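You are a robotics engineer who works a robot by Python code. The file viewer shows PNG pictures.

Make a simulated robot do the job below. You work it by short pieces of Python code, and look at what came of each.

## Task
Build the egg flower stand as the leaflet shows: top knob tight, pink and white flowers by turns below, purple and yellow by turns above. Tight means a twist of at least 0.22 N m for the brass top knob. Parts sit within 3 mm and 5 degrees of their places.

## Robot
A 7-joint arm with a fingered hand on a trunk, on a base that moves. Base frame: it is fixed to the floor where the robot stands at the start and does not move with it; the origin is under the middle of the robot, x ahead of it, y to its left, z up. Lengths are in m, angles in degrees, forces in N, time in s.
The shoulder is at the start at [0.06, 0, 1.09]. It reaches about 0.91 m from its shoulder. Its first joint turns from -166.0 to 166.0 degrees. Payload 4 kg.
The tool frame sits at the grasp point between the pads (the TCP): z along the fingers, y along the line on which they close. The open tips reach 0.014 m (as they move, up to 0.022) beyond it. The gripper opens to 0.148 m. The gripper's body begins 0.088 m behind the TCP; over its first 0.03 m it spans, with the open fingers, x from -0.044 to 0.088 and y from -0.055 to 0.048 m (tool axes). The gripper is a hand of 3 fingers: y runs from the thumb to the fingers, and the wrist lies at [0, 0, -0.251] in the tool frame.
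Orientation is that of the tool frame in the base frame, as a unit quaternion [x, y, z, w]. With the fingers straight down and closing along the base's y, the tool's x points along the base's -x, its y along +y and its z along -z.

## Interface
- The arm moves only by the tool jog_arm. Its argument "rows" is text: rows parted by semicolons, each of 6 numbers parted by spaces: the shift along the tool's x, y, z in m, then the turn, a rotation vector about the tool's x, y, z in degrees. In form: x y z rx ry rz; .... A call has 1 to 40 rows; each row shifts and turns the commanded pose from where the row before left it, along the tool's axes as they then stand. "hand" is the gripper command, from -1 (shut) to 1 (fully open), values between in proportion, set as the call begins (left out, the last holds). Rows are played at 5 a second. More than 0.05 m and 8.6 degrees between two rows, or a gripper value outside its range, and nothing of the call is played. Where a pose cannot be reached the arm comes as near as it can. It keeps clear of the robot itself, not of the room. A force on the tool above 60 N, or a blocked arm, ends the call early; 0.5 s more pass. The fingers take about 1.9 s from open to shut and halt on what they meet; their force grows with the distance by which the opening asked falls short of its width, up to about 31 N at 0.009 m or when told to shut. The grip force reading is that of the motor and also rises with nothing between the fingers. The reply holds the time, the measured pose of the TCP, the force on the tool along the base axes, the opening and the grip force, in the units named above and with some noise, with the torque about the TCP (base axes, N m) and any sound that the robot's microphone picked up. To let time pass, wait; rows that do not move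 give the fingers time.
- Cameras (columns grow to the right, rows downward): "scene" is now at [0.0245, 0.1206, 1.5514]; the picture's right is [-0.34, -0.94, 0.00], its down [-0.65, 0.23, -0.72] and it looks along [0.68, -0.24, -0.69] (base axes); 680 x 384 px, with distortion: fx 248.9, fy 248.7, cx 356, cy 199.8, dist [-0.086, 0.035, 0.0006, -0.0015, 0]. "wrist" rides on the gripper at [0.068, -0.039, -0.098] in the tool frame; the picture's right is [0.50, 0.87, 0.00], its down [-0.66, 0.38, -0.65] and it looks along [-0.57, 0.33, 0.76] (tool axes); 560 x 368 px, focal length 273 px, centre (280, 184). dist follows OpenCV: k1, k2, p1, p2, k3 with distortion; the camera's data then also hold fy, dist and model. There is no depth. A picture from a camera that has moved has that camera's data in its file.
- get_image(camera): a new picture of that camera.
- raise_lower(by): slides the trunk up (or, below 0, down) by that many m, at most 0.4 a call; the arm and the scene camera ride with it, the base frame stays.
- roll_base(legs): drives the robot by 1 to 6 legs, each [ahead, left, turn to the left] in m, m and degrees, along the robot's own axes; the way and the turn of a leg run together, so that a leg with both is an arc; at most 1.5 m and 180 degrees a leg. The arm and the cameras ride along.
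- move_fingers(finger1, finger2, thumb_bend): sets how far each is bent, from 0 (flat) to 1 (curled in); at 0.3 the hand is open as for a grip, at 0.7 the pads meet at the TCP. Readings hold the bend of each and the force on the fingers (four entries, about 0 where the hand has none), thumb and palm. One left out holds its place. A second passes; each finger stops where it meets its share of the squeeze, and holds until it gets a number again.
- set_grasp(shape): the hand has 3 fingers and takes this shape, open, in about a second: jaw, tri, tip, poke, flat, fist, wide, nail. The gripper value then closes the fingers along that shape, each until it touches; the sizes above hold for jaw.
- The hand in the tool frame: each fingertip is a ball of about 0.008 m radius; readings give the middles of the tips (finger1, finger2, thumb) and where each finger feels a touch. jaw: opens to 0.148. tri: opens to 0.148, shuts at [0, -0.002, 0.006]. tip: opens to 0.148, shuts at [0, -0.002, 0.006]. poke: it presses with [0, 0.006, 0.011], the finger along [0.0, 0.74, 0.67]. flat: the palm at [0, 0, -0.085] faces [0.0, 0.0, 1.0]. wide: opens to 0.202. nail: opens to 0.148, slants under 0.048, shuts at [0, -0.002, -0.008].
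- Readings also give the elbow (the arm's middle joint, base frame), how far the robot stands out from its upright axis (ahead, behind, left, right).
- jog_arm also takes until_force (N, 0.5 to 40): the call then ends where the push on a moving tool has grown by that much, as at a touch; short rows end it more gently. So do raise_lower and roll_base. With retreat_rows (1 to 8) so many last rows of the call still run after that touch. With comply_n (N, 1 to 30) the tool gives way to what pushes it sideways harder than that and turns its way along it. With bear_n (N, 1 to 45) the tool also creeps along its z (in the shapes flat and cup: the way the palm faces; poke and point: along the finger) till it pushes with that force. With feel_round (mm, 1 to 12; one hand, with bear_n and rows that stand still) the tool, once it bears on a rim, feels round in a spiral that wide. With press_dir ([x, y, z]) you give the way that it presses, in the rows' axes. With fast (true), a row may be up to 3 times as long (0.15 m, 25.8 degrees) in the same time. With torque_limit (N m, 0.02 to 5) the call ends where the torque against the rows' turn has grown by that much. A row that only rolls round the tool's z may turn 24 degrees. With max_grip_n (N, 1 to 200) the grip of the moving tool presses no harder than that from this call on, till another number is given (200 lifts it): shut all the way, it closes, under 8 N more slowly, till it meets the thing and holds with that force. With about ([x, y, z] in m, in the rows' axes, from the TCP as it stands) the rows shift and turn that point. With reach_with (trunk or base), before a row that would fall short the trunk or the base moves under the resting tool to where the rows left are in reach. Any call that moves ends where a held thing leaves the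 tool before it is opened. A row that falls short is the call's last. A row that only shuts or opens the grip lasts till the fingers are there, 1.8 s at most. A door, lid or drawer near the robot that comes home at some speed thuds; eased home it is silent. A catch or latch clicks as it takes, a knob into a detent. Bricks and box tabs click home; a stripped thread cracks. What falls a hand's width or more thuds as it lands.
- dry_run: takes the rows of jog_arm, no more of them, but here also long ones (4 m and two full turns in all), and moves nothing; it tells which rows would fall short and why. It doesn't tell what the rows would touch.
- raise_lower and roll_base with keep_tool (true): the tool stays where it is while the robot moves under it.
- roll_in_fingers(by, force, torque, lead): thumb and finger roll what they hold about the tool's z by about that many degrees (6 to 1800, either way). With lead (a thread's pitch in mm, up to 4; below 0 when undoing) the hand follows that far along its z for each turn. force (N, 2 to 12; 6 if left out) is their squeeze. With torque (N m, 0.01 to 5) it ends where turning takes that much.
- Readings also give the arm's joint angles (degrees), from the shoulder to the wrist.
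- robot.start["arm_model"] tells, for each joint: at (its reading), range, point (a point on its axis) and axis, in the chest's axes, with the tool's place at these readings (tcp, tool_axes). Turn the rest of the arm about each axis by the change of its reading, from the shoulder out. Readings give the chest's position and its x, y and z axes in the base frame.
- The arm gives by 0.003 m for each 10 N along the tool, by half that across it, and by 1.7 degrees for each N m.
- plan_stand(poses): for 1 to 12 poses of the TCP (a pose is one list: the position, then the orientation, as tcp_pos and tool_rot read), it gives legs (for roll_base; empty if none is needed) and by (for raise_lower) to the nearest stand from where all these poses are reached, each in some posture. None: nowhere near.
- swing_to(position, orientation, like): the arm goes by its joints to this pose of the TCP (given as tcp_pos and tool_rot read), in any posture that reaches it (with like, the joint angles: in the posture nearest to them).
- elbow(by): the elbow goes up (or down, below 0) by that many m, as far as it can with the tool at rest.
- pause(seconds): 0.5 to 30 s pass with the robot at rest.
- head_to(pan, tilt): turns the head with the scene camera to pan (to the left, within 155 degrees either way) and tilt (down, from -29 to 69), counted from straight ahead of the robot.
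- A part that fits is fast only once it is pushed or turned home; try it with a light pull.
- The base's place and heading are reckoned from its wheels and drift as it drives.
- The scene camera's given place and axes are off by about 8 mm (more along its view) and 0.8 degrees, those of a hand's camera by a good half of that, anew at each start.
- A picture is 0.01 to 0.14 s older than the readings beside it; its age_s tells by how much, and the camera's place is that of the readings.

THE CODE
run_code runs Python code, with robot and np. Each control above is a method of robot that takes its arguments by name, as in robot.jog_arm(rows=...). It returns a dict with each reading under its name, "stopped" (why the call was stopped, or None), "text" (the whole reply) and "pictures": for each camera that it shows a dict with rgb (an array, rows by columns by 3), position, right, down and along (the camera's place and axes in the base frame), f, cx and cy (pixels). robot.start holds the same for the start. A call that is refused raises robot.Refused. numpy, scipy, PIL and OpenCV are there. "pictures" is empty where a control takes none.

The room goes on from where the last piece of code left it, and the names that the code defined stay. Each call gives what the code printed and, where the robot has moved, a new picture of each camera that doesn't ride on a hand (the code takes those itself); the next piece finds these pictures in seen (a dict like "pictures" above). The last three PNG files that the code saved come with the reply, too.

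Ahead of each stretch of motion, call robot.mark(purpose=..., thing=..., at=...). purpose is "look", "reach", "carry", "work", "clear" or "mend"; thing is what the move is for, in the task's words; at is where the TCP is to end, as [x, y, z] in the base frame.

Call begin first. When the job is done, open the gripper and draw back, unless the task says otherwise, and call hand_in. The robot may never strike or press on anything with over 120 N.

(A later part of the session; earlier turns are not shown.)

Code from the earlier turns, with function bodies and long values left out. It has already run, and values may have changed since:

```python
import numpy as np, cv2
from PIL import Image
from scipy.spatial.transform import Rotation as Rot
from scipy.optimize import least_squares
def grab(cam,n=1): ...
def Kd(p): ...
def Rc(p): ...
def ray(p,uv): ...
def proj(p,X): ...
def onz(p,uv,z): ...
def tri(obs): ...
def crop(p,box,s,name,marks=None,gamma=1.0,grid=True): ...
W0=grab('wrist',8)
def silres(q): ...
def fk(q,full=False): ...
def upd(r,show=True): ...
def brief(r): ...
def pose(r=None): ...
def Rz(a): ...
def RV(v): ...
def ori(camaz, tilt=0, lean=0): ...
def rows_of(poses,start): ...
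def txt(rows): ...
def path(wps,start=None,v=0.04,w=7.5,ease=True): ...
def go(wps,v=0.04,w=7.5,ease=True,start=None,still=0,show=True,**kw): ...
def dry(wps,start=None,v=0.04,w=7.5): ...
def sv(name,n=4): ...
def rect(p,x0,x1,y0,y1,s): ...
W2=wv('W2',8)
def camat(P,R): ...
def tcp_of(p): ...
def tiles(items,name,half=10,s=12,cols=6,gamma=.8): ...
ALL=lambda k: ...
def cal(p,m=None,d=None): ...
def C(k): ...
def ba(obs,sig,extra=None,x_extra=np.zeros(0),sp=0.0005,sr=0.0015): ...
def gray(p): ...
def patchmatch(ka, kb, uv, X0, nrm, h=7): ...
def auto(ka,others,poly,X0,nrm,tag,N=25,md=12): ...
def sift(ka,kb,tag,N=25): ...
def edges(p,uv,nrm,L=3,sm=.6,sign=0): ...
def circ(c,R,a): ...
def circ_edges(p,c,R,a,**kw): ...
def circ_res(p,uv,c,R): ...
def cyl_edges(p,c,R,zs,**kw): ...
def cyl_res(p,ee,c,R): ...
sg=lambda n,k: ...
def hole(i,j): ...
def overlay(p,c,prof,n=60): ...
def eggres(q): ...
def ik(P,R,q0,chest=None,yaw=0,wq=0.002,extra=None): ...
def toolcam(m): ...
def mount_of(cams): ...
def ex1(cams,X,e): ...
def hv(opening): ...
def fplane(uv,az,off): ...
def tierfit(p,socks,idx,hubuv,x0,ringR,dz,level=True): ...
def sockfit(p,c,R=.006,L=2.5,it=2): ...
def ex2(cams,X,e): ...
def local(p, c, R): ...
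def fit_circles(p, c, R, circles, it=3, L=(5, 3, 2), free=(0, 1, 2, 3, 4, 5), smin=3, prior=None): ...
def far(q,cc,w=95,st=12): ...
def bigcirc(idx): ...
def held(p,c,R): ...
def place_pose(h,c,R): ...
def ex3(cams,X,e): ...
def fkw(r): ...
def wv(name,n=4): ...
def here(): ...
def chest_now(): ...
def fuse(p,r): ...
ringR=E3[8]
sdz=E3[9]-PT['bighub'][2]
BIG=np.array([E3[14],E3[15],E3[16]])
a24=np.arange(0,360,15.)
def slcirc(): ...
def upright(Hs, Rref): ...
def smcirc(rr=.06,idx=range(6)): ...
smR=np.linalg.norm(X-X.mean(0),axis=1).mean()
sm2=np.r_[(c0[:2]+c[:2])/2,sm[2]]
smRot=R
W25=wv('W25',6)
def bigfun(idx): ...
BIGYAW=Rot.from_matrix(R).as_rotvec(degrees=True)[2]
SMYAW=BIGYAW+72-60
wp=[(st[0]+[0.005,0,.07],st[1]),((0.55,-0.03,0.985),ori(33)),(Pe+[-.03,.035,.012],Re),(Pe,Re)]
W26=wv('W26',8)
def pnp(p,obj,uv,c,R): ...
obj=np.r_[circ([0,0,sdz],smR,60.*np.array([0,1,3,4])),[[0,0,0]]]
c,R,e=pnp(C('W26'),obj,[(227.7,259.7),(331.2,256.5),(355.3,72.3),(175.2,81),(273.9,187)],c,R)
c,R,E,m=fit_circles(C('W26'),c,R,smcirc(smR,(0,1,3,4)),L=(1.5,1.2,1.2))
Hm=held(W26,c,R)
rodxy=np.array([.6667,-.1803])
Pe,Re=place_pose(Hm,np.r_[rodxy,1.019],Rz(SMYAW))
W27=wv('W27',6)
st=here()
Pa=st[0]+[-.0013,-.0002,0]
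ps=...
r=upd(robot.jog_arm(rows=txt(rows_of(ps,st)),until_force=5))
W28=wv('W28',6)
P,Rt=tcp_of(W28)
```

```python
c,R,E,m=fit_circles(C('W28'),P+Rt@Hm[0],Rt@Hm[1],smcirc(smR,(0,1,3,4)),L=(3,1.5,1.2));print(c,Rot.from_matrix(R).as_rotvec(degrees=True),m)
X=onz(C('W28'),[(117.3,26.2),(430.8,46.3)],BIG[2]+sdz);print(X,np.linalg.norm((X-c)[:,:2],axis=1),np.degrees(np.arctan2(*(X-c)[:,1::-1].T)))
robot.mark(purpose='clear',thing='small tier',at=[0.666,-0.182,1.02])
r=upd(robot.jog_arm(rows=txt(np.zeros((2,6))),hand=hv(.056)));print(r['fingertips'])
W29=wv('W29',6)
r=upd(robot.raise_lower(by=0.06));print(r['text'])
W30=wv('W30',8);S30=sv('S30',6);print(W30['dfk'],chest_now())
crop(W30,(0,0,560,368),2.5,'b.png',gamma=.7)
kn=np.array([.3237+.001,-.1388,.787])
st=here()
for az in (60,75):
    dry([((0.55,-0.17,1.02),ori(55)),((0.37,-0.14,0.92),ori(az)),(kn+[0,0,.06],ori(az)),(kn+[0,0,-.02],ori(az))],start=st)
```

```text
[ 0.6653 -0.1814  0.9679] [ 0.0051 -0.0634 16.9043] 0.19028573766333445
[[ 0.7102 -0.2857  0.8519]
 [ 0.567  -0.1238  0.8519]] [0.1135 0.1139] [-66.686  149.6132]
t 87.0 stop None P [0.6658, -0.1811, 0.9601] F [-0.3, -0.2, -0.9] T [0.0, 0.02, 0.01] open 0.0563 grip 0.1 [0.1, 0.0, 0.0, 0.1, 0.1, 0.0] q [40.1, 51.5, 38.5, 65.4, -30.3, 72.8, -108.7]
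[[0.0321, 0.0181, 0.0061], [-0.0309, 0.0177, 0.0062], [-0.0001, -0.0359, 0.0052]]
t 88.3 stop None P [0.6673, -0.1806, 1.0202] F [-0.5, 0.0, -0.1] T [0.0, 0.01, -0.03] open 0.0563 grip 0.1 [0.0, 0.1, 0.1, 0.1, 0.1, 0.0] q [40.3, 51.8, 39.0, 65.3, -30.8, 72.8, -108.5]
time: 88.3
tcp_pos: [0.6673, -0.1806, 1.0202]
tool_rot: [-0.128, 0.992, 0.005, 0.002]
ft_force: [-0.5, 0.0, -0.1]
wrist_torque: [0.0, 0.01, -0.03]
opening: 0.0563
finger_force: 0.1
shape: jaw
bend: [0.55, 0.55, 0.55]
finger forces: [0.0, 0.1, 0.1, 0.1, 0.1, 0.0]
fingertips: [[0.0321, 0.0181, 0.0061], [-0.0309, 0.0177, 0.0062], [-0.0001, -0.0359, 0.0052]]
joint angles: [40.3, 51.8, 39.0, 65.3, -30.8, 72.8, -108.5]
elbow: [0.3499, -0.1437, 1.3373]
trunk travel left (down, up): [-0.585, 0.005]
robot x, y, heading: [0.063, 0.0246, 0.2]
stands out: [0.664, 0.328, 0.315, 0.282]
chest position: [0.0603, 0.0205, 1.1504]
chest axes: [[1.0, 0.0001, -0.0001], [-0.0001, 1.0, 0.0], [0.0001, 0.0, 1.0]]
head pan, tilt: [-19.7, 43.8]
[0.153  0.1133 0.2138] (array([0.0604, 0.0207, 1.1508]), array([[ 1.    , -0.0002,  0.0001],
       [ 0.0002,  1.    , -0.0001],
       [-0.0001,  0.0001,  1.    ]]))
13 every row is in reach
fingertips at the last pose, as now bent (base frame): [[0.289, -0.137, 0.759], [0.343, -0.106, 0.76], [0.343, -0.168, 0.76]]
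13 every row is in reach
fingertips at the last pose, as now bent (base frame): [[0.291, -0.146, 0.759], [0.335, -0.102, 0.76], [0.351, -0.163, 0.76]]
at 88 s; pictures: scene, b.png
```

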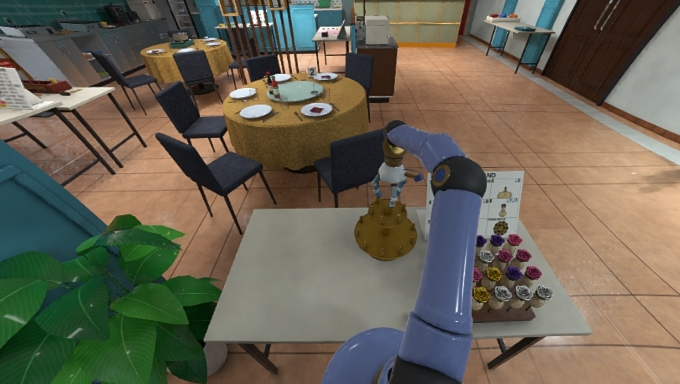

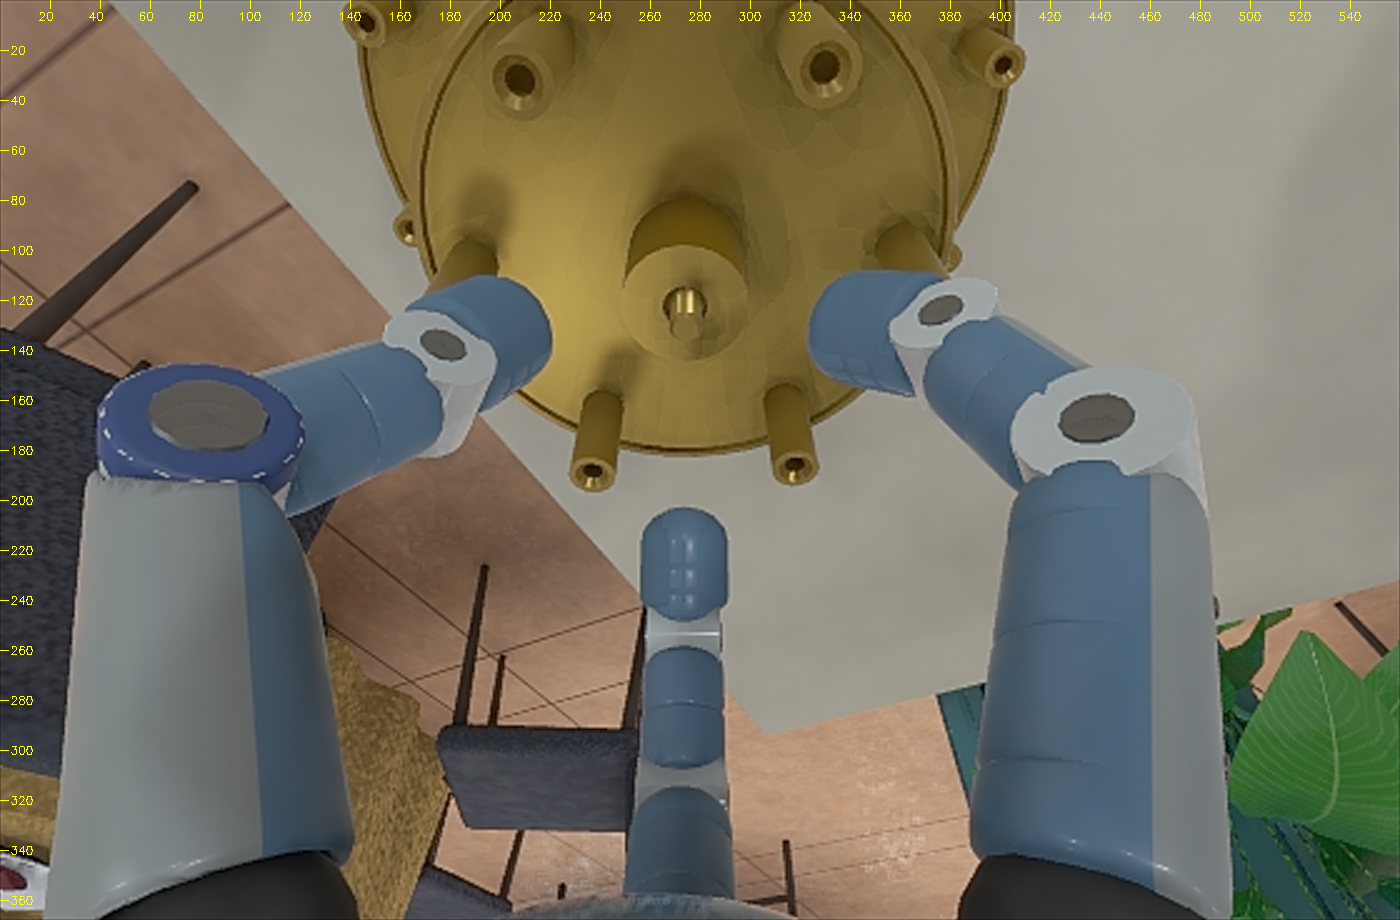

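```python
def stand_fit(k,c,yaw,idx,free=(0,1,2,5),L=(2.5,1.5,1.2)):
    return fit_circles(C(k),c,Rz(yaw),[((0,0,0),.0158,a24)]+[(circ([0,0,sdz],smR,np.array([60.*i]))[0],.0047,a24) for i in idx],free=free,L=L)
for k in ('W29','W30'):
    c,R,E,m=stand_fit(k,[.6655,-.1812,.9678],16.9,(0,1,3,4));print(k,c,Rot.from_matrix(R).as_rotvec(degrees=True),m)
print('rod top',onz(C('W30'),(274.2,130.5),.978))
robot.mark(purpose='reach',thing='top knob',at=[float(kn[0]),float(kn[1]),0.765])
Rk=ori(82)
wp=[((0.55,-0.17,1.02),ori(57)),((0.37,-0.14,0.92),ori(78)),(kn+[0,0,.05],Rk)]
dry(wp+[(kn+[0,0,-.025],Rk)],start=here())
r=go(wp,start=here(),v=.04,still=1);print(r['text'])
W31=wv('W31',8);print(W31['dfk'])
crop(W31,(0,0,560,368),2.5,'b.png',gamma=.7,marks=proj(C('W31'),np.array([kn,np.r_[kn[:2],.7395]])))
```

```text
W29 [ 0.6648 -0.181   0.9681] [ 0.      0.     16.8517] 0.19808568561439344
W30 [ 0.6653 -0.1807  0.9695] [ 0.      0.     16.8543] 0.19378198859251397
rod top [ 0.6654 -0.18    0.978 ]
13 every row is in reach
fingertips at the last pose, as now bent (base frame): [[0.292, -0.15, 0.755], [0.33, -0.101, 0.755], [0.354, -0.159, 0.756]]
t 91.3 stop None P [0.3233, -0.137, 0.8347] F [-0.1, 0.7, -0.7] T [0.02, 0.0, 0.01] open 0.0565 grip 0.0 [0.0, 0.0, 0.0, 0.1, 0.0, 0.1] q [44.0, 33.9, 6.3, 145.5, -74.9, 3.5, -105.6]
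   err mm [-1.4  1.8 -2.3] deg [ 0.103   0.0502 -0.3048]
time: 91.3
tcp_pos: [0.3233, -0.137, 0.8347]
tool_rot: [-0.436, 0.9, 0.001, 0.0]
ft_force: [-0.1, 0.7, -0.7]
wrist_torque: [0.02, 0.0, 0.01]
opening: 0.0565
finger_force: 0.0
shape: jaw
bend: [0.55, 0.55, 0.55]
finger forces: [0.0, 0.0, 0.0, 0.1, 0.0, 0.1]
fingertips: [[0.0321, 0.0181, 0.0061], [-0.0309, 0.0177, 0.0062], [-0.0001, -0.0359, 0.0052]]
joint angles: [44.0, 33.9, 6.3, 145.5, -74.9, 3.5, -105.6]
elbow: [0.2811, -0.1284, 1.4105]
joints allow a turn about the tool's z of: [100.0, -80.0]
trunk travel left (down, up): [-0.585, 0.005]
robot x, y, heading: [0.063, 0.0246, 0.2]
stands out: [0.328, 0.328, 0.315, 0.282]
chest position: [0.0612, 0.0204, 1.1494]
chest axes: [[1.0, 0.0001, -0.0002], [-0.0001, 1.0, -0.0002], [0.0002, 0.0002, 1.0]]
head pan, tilt: [-19.7, 43.8]
[0.6692 0.3015 0.7535]
at 91 s; pictures: scene, b.png
```

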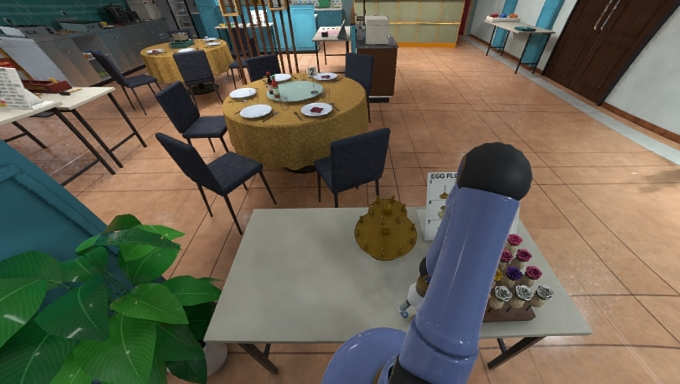

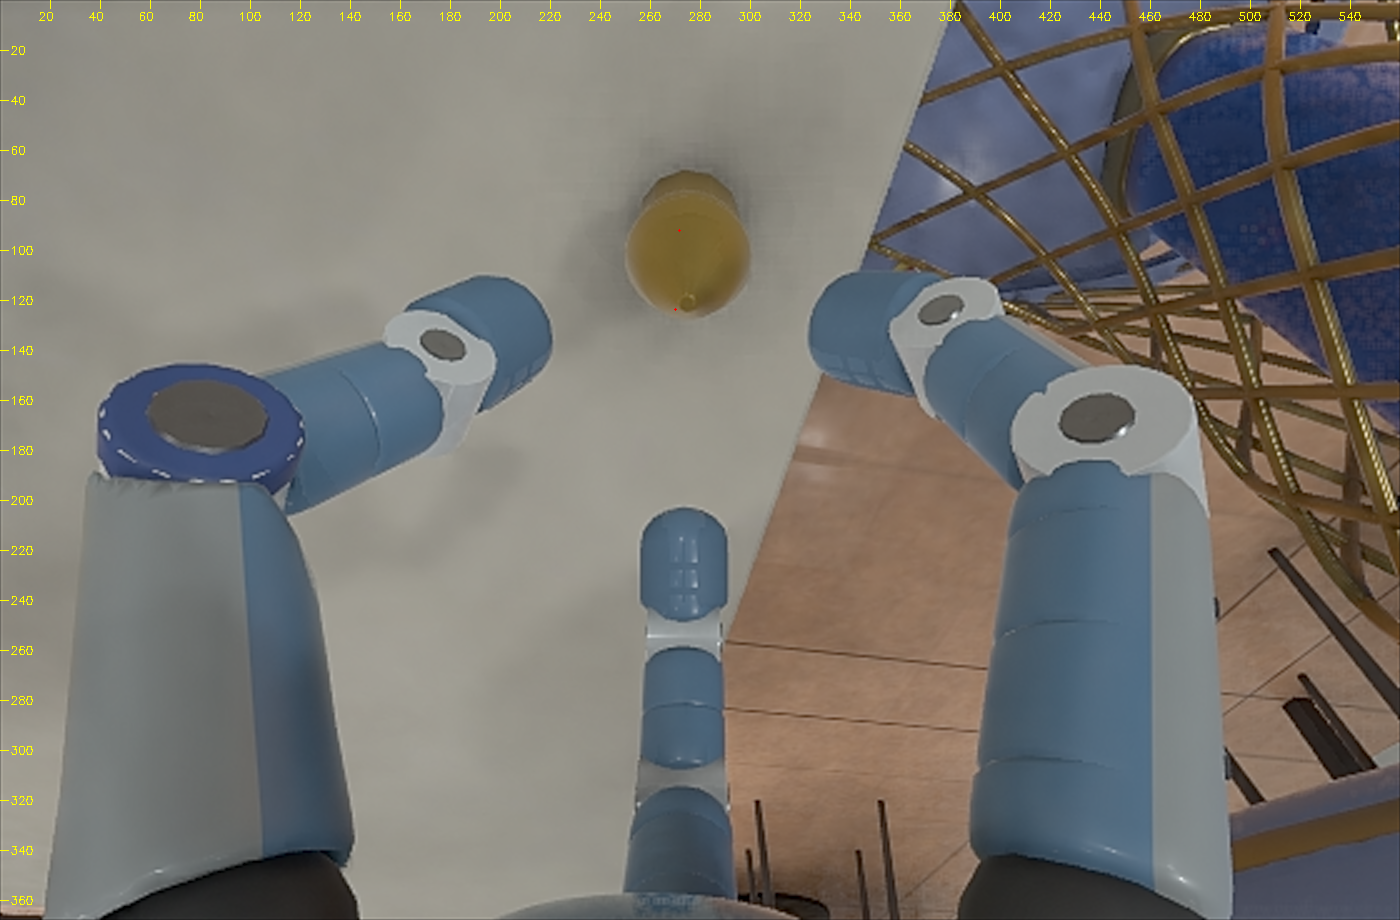

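```python
c31=C('W31');ax=np.array([.0606,.0206])
def tang(p,uv,ax):
    v=ray(p,np.array(uv,float));t=((ax-p['position'][:2])@v[:2])/(v[:2]@v[:2]);X=p['position']+t*v
    return np.r_[np.linalg.norm(X[:2]-ax),X[2],np.degrees(np.arctan2(*(X[:2]-ax)[::-1]))].round(3)
for uv in [(349,97),(400,132),(440,147),(478,165),(497,190),(520,220),(547,252),(558,262),(450,85),(480,110),(520,140),(558,168),(493,326),(520,315),(558,306)]: print(uv,tang(c31,uv,ax))
print('W0',[tang(C('W0'),uv,np.zeros(2)) for uv in [(392.5,200),(395,175),(403,145),(415,120),(395,228),(402,250),(412,264),(480,45),(510,17),(445,47),(420,62),(395,90)]])
crop(W31,(330,0,560,368),3,'a.png',gamma=.7)
Image.fromarray(np.hstack([crop(W31,(240,55,310,140),10,None,gamma=.7),crop(W0,(281,178,309,212),25,None,gamma=.7)])).save('b.png')
kt,e=tri([(c31,(275.0,121.3)),(C('W0'),(295.3,207.7))]);print(kt,e)
```

```text
(349, 97) [ 0.132  0.314 23.447]
(400, 132) [ 0.08   0.505 32.576]
(440, 147) [ 0.045  0.583 38.499]
(478, 165) [ 0.024  0.648 42.071]
(497, 190) [ 0.026  0.695 41.587]
(520, 220) [ 0.029  0.741 41.137]
(547, 252) [ 0.03   0.781 41.009]
(558, 262) [ 0.029  0.793 41.236]
(450, 85) [   0.026    0.476 -129.733]
(480, 110) [   0.025    0.568 -129.837]
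(520, 140) [   0.027    0.652 -129.5  ]
(558, 168) [   0.029    0.71  -129.211]
(493, 326) [ 0.104  0.834 28.463]
(520, 315) [ 0.08   0.828 32.614]
(558, 306) [ 0.051  0.827 37.509]
W0 [array([  0.193,   0.883, -29.273]), array([  0.176,   0.832, -26.006]), array([  0.146,   0.762, -20.295]), array([  0.109,   0.704, -13.808]), array([  0.203,   0.931, -31.335]), array([  0.205,   0.961, -31.747]), array([  0.201,   0.978, -30.956]), array([   0.032,    0.659, -170.186]), array([   0.076,    0.687, -162.872]), array([   0.006,    0.576, -174.429]), array([ 0.037,  0.543, -1.585]), array([  0.104,   0.579, -12.894])]
[ 0.3209 -0.1422  0.7919] [array([-0. , -0.1]), array([0., 0.])]
at 91 s; pictures: a.png, b.png
```

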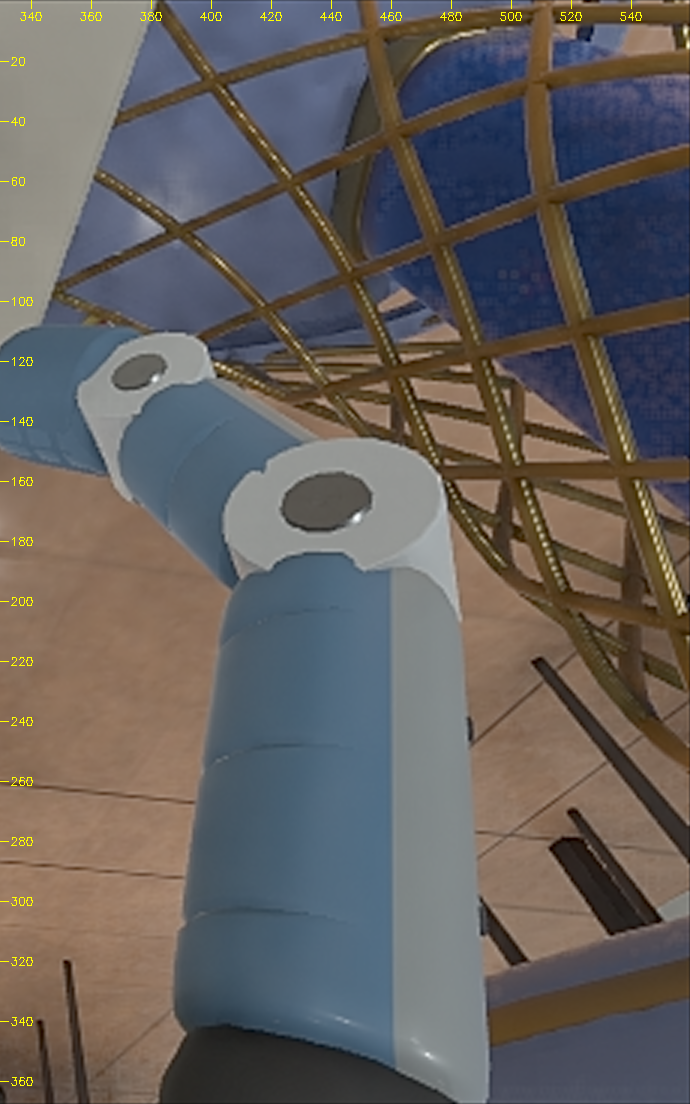

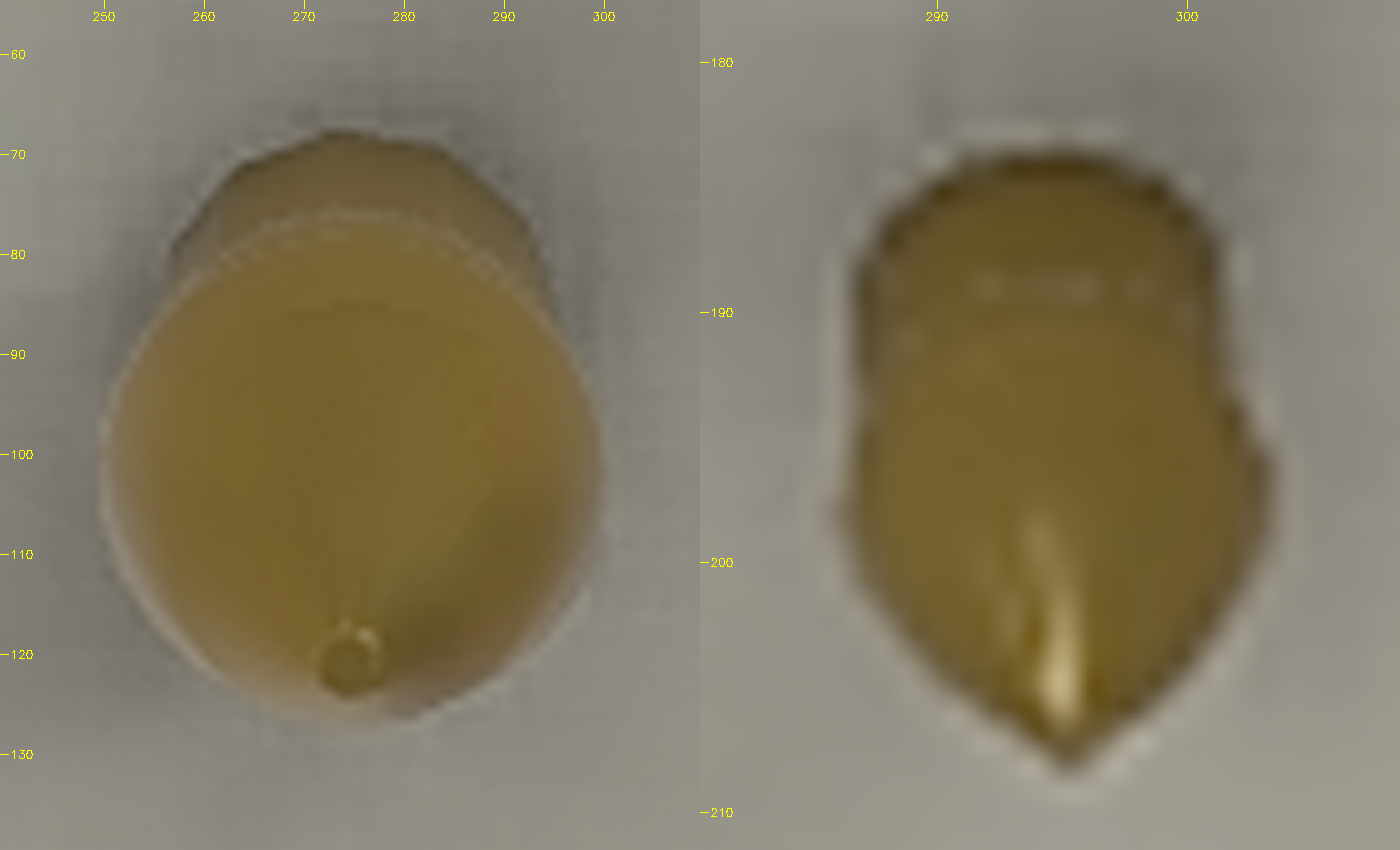

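```python
def axis_h(p,uv,xy):
    v=ray(p,np.array(uv,float));t=((np.array(xy)-p['position'][:2])@v[:2])/(v[:2]@v[:2]);X=p['position']+t*v;return X[2]-.7395,np.linalg.norm(X[:2]-xy)
for uv in [(286.8,189.5),(301.4,189.5),(286.9,193),(301.6,193),(286.3,198),(303.4,197),(288,202),(301.5,201.5),(292,206),(298.5,205.5)]: print(uv,np.round(axis_h(C('W0'),uv,kt[:2]),4))
print('bulb',axis_h(c31,(274.8,101.5),kt[:2]),axis_h(c31,(250,101.5),kt[:2]),'base near edge',np.linalg.norm(onz(c31,(274.5,67.7),.7395)[:2]-kt[:2]),np.linalg.norm(onz(C('W0'),(294.5,183.6),.7395)[:2]-kt[:2]))
crop(W2,(172,170,192,196),30,'a.png',gamma=.7)
```

```text
(286.8, 189.5) [0.0026 0.0142]
(301.4, 189.5) [0.0053 0.014 ]
(286.9, 193) [0.0126 0.0143]
(301.6, 193) [0.0152 0.0138]
(286.3, 198) [0.0264 0.0157]
(303.4, 197) [0.0266 0.0164]
(288, 202) [0.0371 0.0128]
(301.5, 201.5) [0.0379 0.0121]
(292, 206) [0.0476 0.0058]
(298.5, 205.5) [0.0474 0.006 ]
bulb (np.float64(0.02568314457444343), np.float64(0.0003453862534121039)) (np.float64(0.03401931995849605), np.float64(0.016135981469066696)) base near edge 0.013097666876924286 0.012285821162920638
at 91 s; pictures: a.png
```

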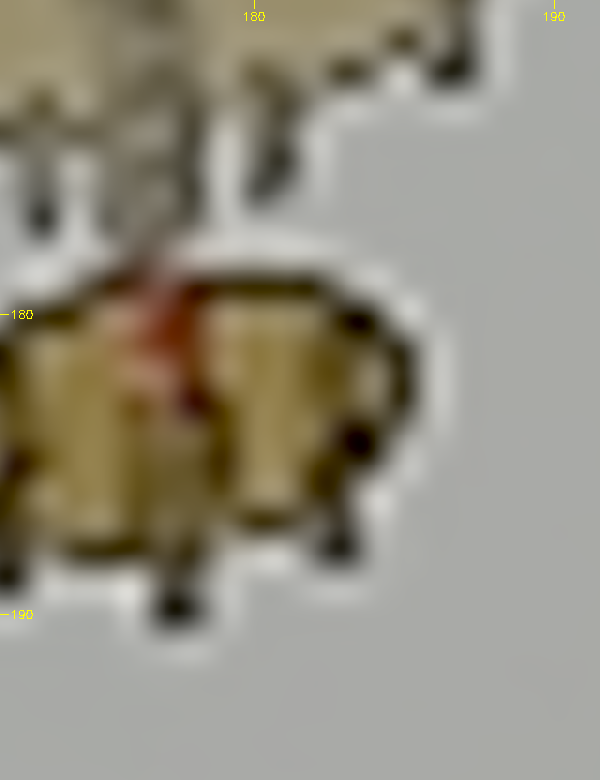

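```python
Pg=np.r_[kt[:2],.7395+.0245+.0055]
r=go([(Pg,Rk)],start=here(),v=.02)
r=upd(robot.jog_arm(rows=txt(np.zeros((4,6))),hand=-1,max_grip_n=10));print(r['fingertips'],r.get('touch'))
W32=wv('W32',6);print(tcp_of(W32)[0]-Pg)
crop(W32,(180,90,370,260),6,'a.png',gamma=.7,marks=proj(C('W32'),np.r_[[kt],circ(np.r_[kt[:2],.7395],.0138,a24),circ(np.r_[kt[:2],.7655],.016,a24)]))
crop(W32,(0,0,560,368),2.5,'b.png',gamma=.7)
```

```text
t 93.0 stop None P [0.3226, -0.1425, 0.7709] F [-0.4, -0.2, -0.2] T [-0.02, -0.01, 0.01] open 0.0565 grip 0.1 [0.0, 0.0, 0.0, 0.1, 0.0, 0.0] q [17.7, 51.4, -20.7, 140.9, -58.1, -19.1, -116.4]
   err mm [ 1.6529 -0.2827  1.4   ] deg [ 0.2036 -0.1558  0.1047]
t 94.9 stop None P [0.3227, -0.1424, 0.7704] F [0.3, 0.4, 0.4] T [0.01, 0.04, 0.01] open 0.0305 grip 10.2 [8.2, 8.7, 0.0, 0.1, 7.8, 0.1] q [17.7, 51.5, -20.7, 140.8, -58.0, -19.2, -116.5]
[[0.0184, 0.0104, 0.0047], [-0.02, 0.0106, 0.0063], [-0.0003, -0.0216, 0.0055]] [[0.0146, 0.007, 0.0037], [-0.0165, 0.0082, 0.0047], [0.0, -0.0175, 0.0043]]
[ 0.0016 -0.0008  0.0006]
at 95 s; pictures: scene, a.png, b.png
```

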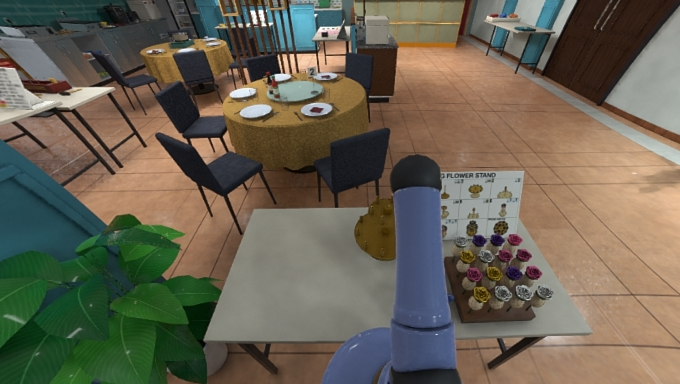

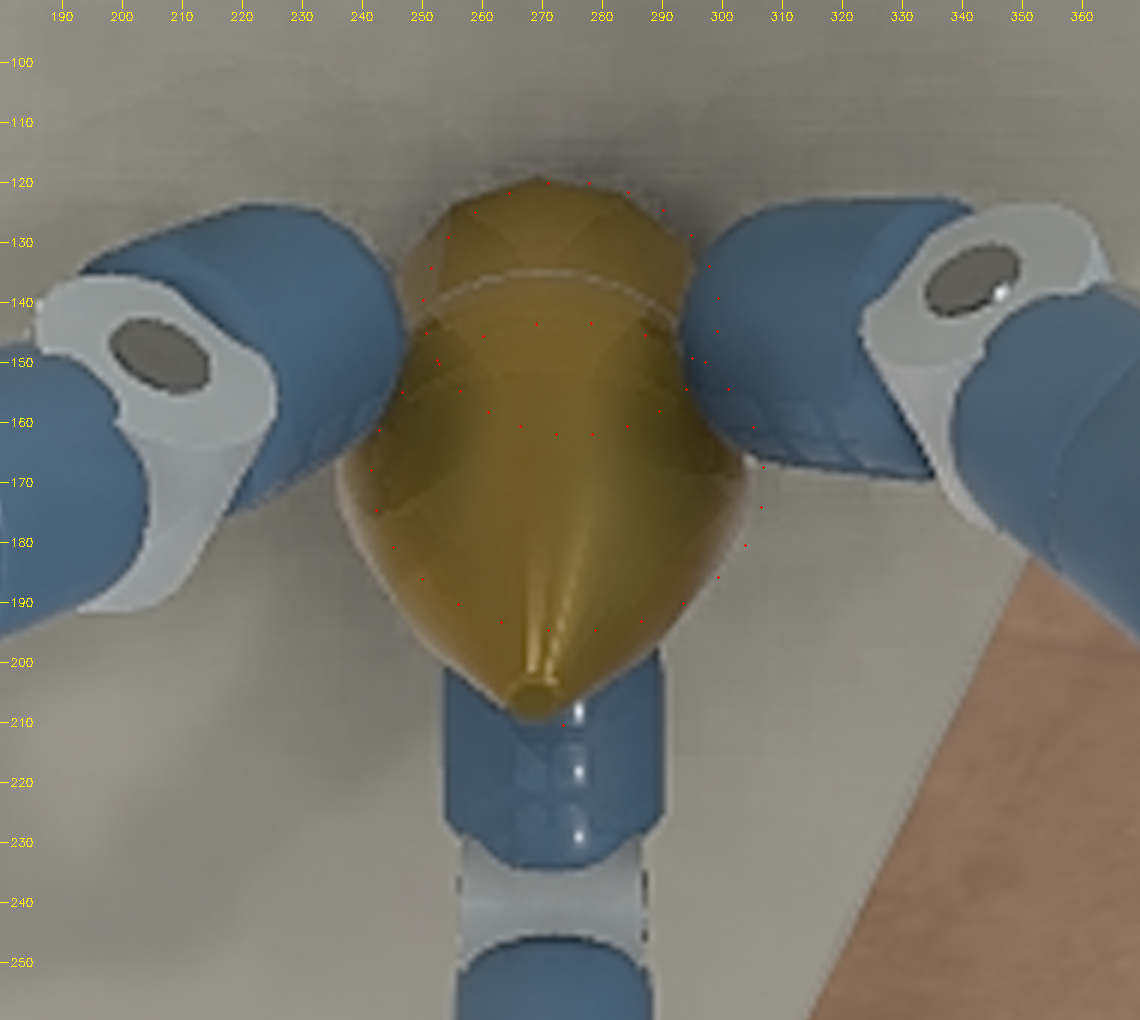

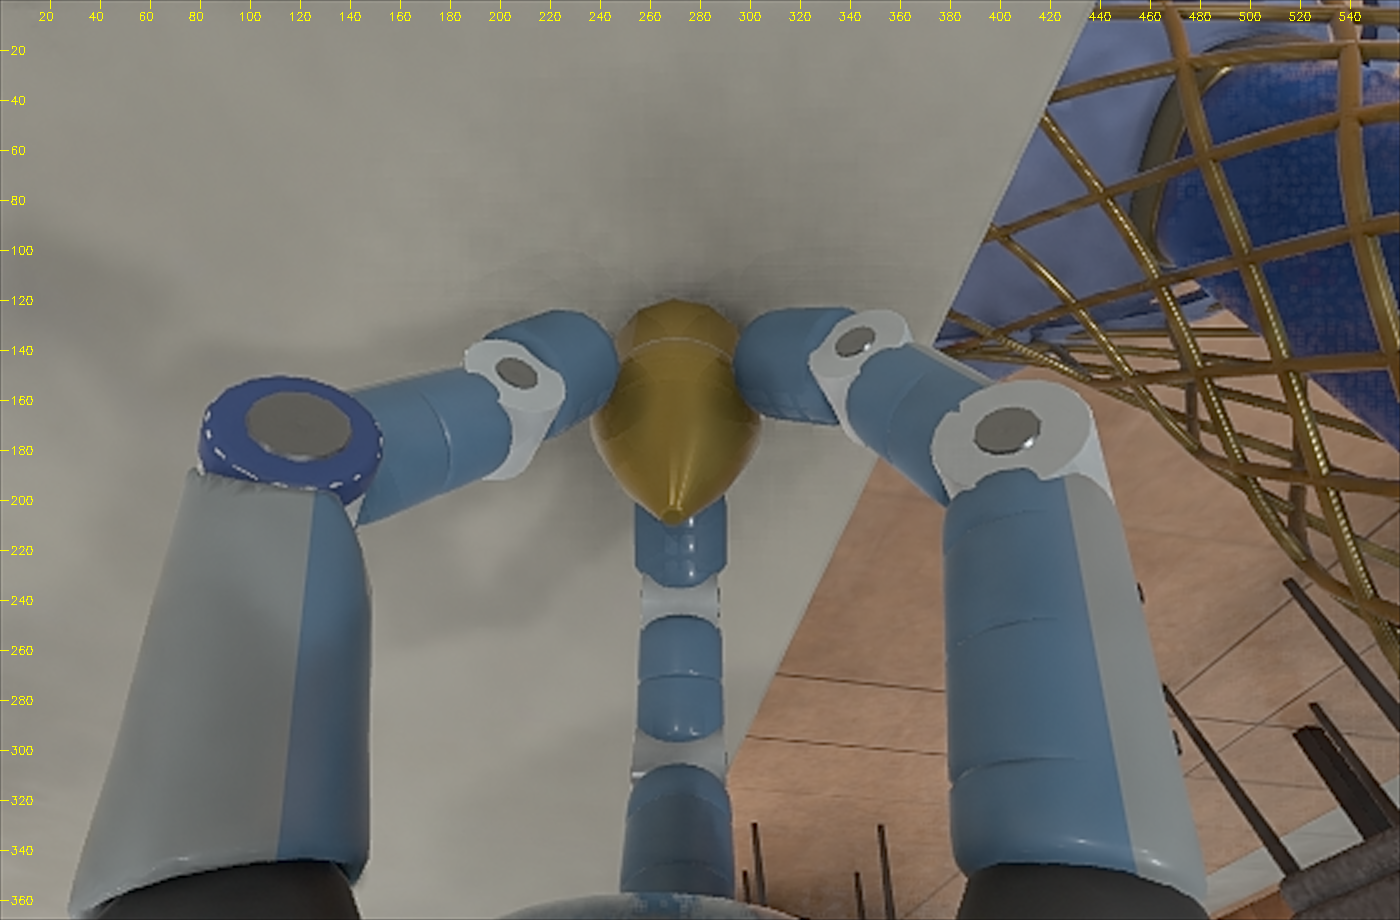

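```python
rodxy=np.array([.6652,-.1806])
robot.mark(purpose='carry',thing='top knob',at=[0.665,-0.181,1.007])
st=here();Rk=ori(90);Pe=np.r_[rodxy,.978+.0306+.012]
wp=[(st[0]+[.012,-.002,.05],st[1]),((0.50,-0.16,0.985),ori(86)),((0.60,-0.174,1.03),Rk),(Pe,Rk)]
dry(wp,start=st)
r=go(wp,start=st,v=.04,still=1);print(r['text'])
W33=wv('W33',8);print(W33['dfk'],tcp_of(W33)[0]-Pe)
c,R,E,m=fit_circles(C('W33'),np.r_[rodxy,.9685],Rz(16.9),[(circ([0,0,sdz],smR,np.array([60.*i]))[0],.0047,a24) for i in (1,2,4,5)],free=(0,1,2,5),L=(2.5,1.5,1.2));print(c,Rot.from_matrix(R).as_rotvec(degrees=True),m)
Image.fromarray(np.hstack([crop(W32,(215,60,325,230),6,None,gamma=.7),crop(W33,(215,60,325,230),6,None,gamma=.7)])).save('a.png')
crop(W33,(0,0,560,368),2.5,'b.png',gamma=.7,marks=E)
```

```text
12 every row is in reach
fingertips at the last pose, as now bent (base frame): [[0.647, -0.189, 1.016], [0.666, -0.155, 1.015], [0.684, -0.19, 1.016]]
t 98.5 stop None P [0.6661, -0.1786, 1.0199] F [0.5, 0.7, -2.1] T [-0.03, -0.04, 0.03] open 0.0303 grip 10.2 [8.5, 8.2, 0.0, 0.0, 8.2, 0.0] q [45.0, 54.8, 50.0, 66.4, -40.3, 75.4, -148.6]
   err mm [ 0.9  2.  -0.7] deg [-0.1985 -0.1146  0.0015]
time: 98.5
tcp_pos: [0.6661, -0.1786, 1.0199]
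tool_rot: [-0.5, 0.866, -0.002, 0.0]
ft_force: [0.5, 0.7, -2.1]
wrist_torque: [-0.03, -0.04, 0.03]
opening: 0.0303
finger_force: 10.2
shape: jaw
bend: [0.63, 0.62, 0.62]
finger forces: [8.5, 8.2, 0.0, 0.0, 8.2, 0.0]
fingertips: [[0.0181, 0.0101, 0.0064], [-0.0201, 0.0117, 0.0066], [-0.0003, -0.0216, 0.0055]]
touch: [[0.0152, 0.0075, 0.0053], [-0.0161, 0.0087, 0.0038], [0.0001, -0.0175, 0.0037]]
joint angles: [45.0, 54.8, 50.0, 66.4, -40.3, 75.4, -148.6]
elbow: [0.3444, -0.16, 1.3236]
joints allow a turn about the tool's z of: [360.0, -30.0]
trunk travel left (down, up): [-0.585, 0.005]
robot x, y, heading: [0.063, 0.0246, 0.2]
stands out: [0.667, 0.328, 0.314, 0.308]
chest position: [0.0613, 0.0202, 1.1496]
chest axes: [[1.0, 0.0001, -0.0003], [-0.0001, 1.0, 0.0], [0.0003, 0.0, 1.0]]
head pan, tilt: [-19.7, 43.8]
[-0.0495  0.2298 -0.2759] [ 0.0004  0.0017 -0.0005]
[ 0.665  -0.1823  0.9715] [ 0.      0.     17.0419] 0.24839579681009616
at 99 s; pictures: scene, a.png, b.png
```

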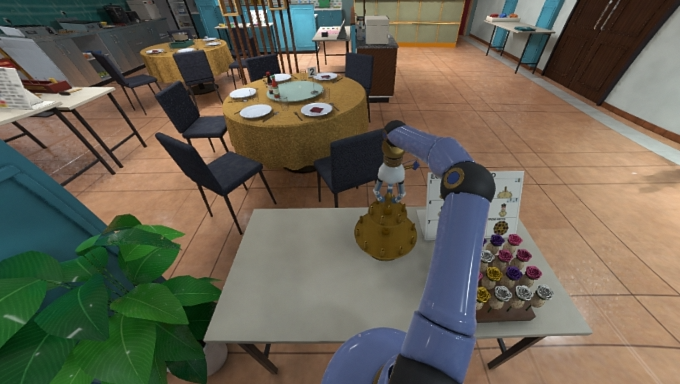

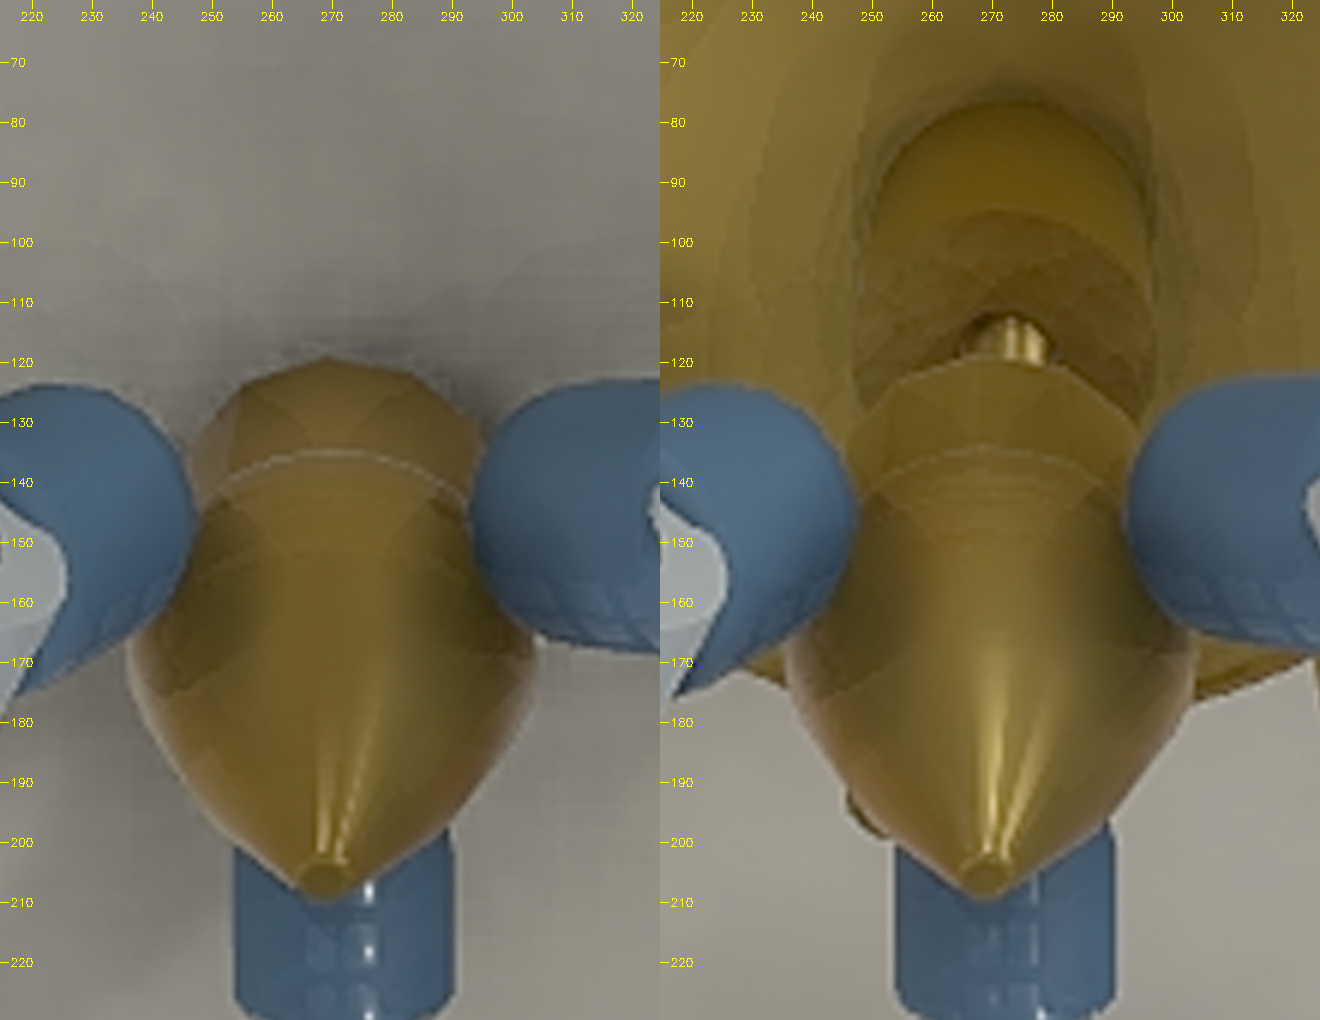

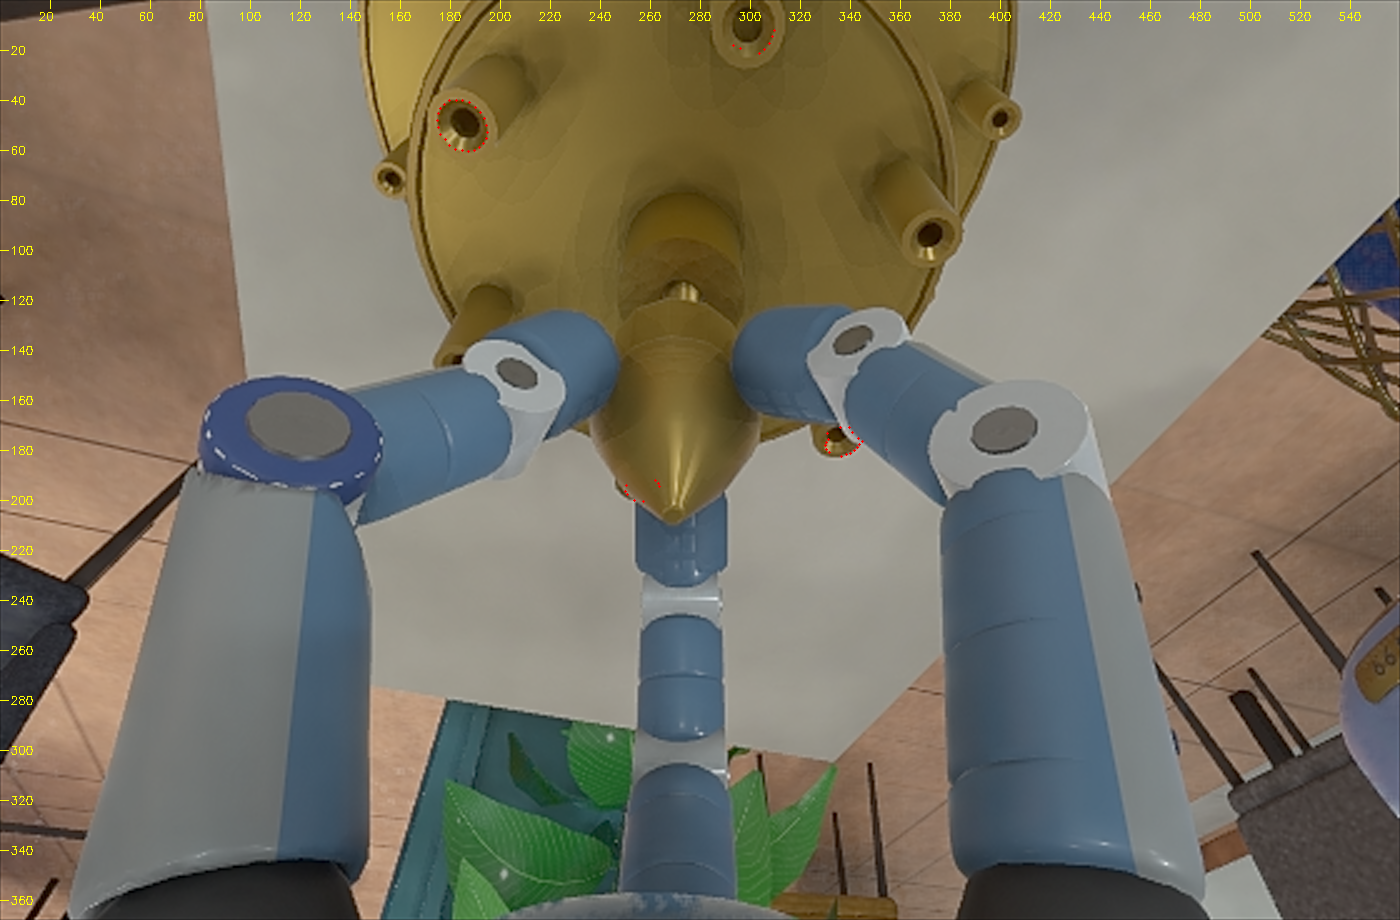

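```python
ktip=onz(C('W32'),(268.5,206.6),kt[2]);print('tip',ktip)
c,R,E,m=fit_circles(C('W32'),np.r_[ktip[:2],.7395],np.eye(3),[((0,0,0),.0136,lambda q,cc:far(q,cc,65,8)+180)],free=(0,1),L=(3,2));print('base',c,m)
c2,R,E,m=fit_circles(C('W32'),np.r_[ktip[:2],.7655],np.eye(3),[((0,0,0),.016,lambda q,cc:far(q,cc,0,8)[0]+np.array([-95,-85,-75,75,85,95.]))],free=(0,1),L=(3,2));print('bulb',c2,m)
kb=np.r_[(ktip[:2]+c[:2])/2,.7395];Hk=held(W32,kb,np.eye(3));print(Hk[0])
X=onz(C('W33'),[(185.2,50.2),(299.3,12.3),(372.3,94.6),(334.9,175.3)],.968+sdz);ang=16.9+60*np.array([4,5-1+0,3,2.]);print(X,np.degrees(np.arctan2(*(X[:,:2]-rodxy)[:,::-1].T)))
c,R,E,m=fit_circles(C('W33'),np.r_[rodxy,.968],Rz(16.9),[(circ([0,0,sdz],smR,np.array([60.*i]))[0],.0047,a24) for i in (3,5)]+[((0,0,0),.0158,lambda q,cc:far(q,cc,80,10)+180)],free=(0,1,5),L=(2,1.5,1.2));print(c,Rot.from_matrix(R).as_rotvec(degrees=True),m)
```

```text
tip [ 0.3226 -0.1447  0.7919]
base [ 0.3229 -0.1431  0.7395] 0.2790850533353813
bulb [ 0.3225 -0.1438  0.7655] 0.04102273808698856
[ 0.0007 -0.0007  0.0306]
[[ 0.7091 -0.2216  0.9717]
 [ 0.6521 -0.2382  0.9717]
 [ 0.609  -0.1987  0.9717]
 [ 0.6222 -0.1402  0.9717]] [ -43.0819 -102.8019 -162.1499  136.7699]
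[ 0.666  -0.1813  0.968 ] [ 0.      0.     16.8704] 0.2844461288723513
at 99 s; pictures: none, as the robot has not moved
```

```python
rodxy=np.array([.6657,-.1811]);st=here()
Pa=np.r_[rodxy,0]-Rk@[.0007,-.0007,0];Pa[2]=st[0][2]-.003
ps=[(Pa,Rk)]+[(Pa-[0,0,.0018*k],Rk) for k in range(1,11)]
r=upd(robot.jog_arm(rows=txt(rows_of(ps,st)),until_force=3));print(r['text'])
W34=wv('W34',6);P,Rt=tcp_of(W34);print(P+Rt@Hk[0])
crop(W34,(180,60,370,230),6,'a.png',gamma=.7)
```

```text
t 101.4 stop stopped in row 11: the force on the tool changed by as much as was asked; the commanded pose now lies on the row's line, as far along as the tool got P [0.6634, -0.1805, 1.0015] F [-1.8, -3.6, -1.0] T [0.0, 0.01, -0.01] open 0.0304 grip 9.8 [9.6, 7.9, 0.1, 0.0, 8.8, 0.1] q [45.0, 55.8, 49.1, 67.5, -40.9, 73.5, -148.3]
time: 101.4
tcp_pos: [0.6634, -0.1805, 1.0015]
tool_rot: [-0.5, 0.866, -0.001, -0.001]
ft_force: [-1.8, -3.6, -1.0]
wrist_torque: [0.0, 0.01, -0.01]
opening: 0.0304
finger_force: 9.8
shape: jaw
bend: [0.63, 0.62, 0.61]
finger forces: [9.6, 7.9, 0.1, 0.0, 8.8, 0.1]
fingertips: [[0.0181, 0.0084, 0.0051], [-0.02, 0.0112, 0.0051], [-0.0002, -0.0231, 0.0051]]
touch: [[0.0142, 0.0065, 0.0038], [-0.0159, 0.0075, 0.0034], [0.0006, -0.0185, 0.0043]]
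joint angles: [45.0, 55.8, 49.1, 67.5, -40.9, 73.5, -148.3]
elbow: [0.3458, -0.1672, 1.3187]
joints allow a turn about the tool's z of: [360.0, -30.0]
trunk travel left (down, up): [-0.585, 0.005]
robot x, y, heading: [0.063, 0.0246, 0.2]
stands out: [0.666, 0.328, 0.314, 0.31]
chest position: [0.061, 0.0199, 1.1496]
chest axes: [[1.0, 0.0001, -0.0001], [-0.0001, 1.0, 0.0003], [0.0001, -0.0003, 1.0]]
head pan, tilt: [-19.7, 43.8]
stopped in row 11: the force on the tool changed by as much as was asked; the commanded pose now lies on the row's line, as far along as the tool got
[ 0.6645 -0.1819  0.9714]
at 101 s; pictures: scene, a.png
```

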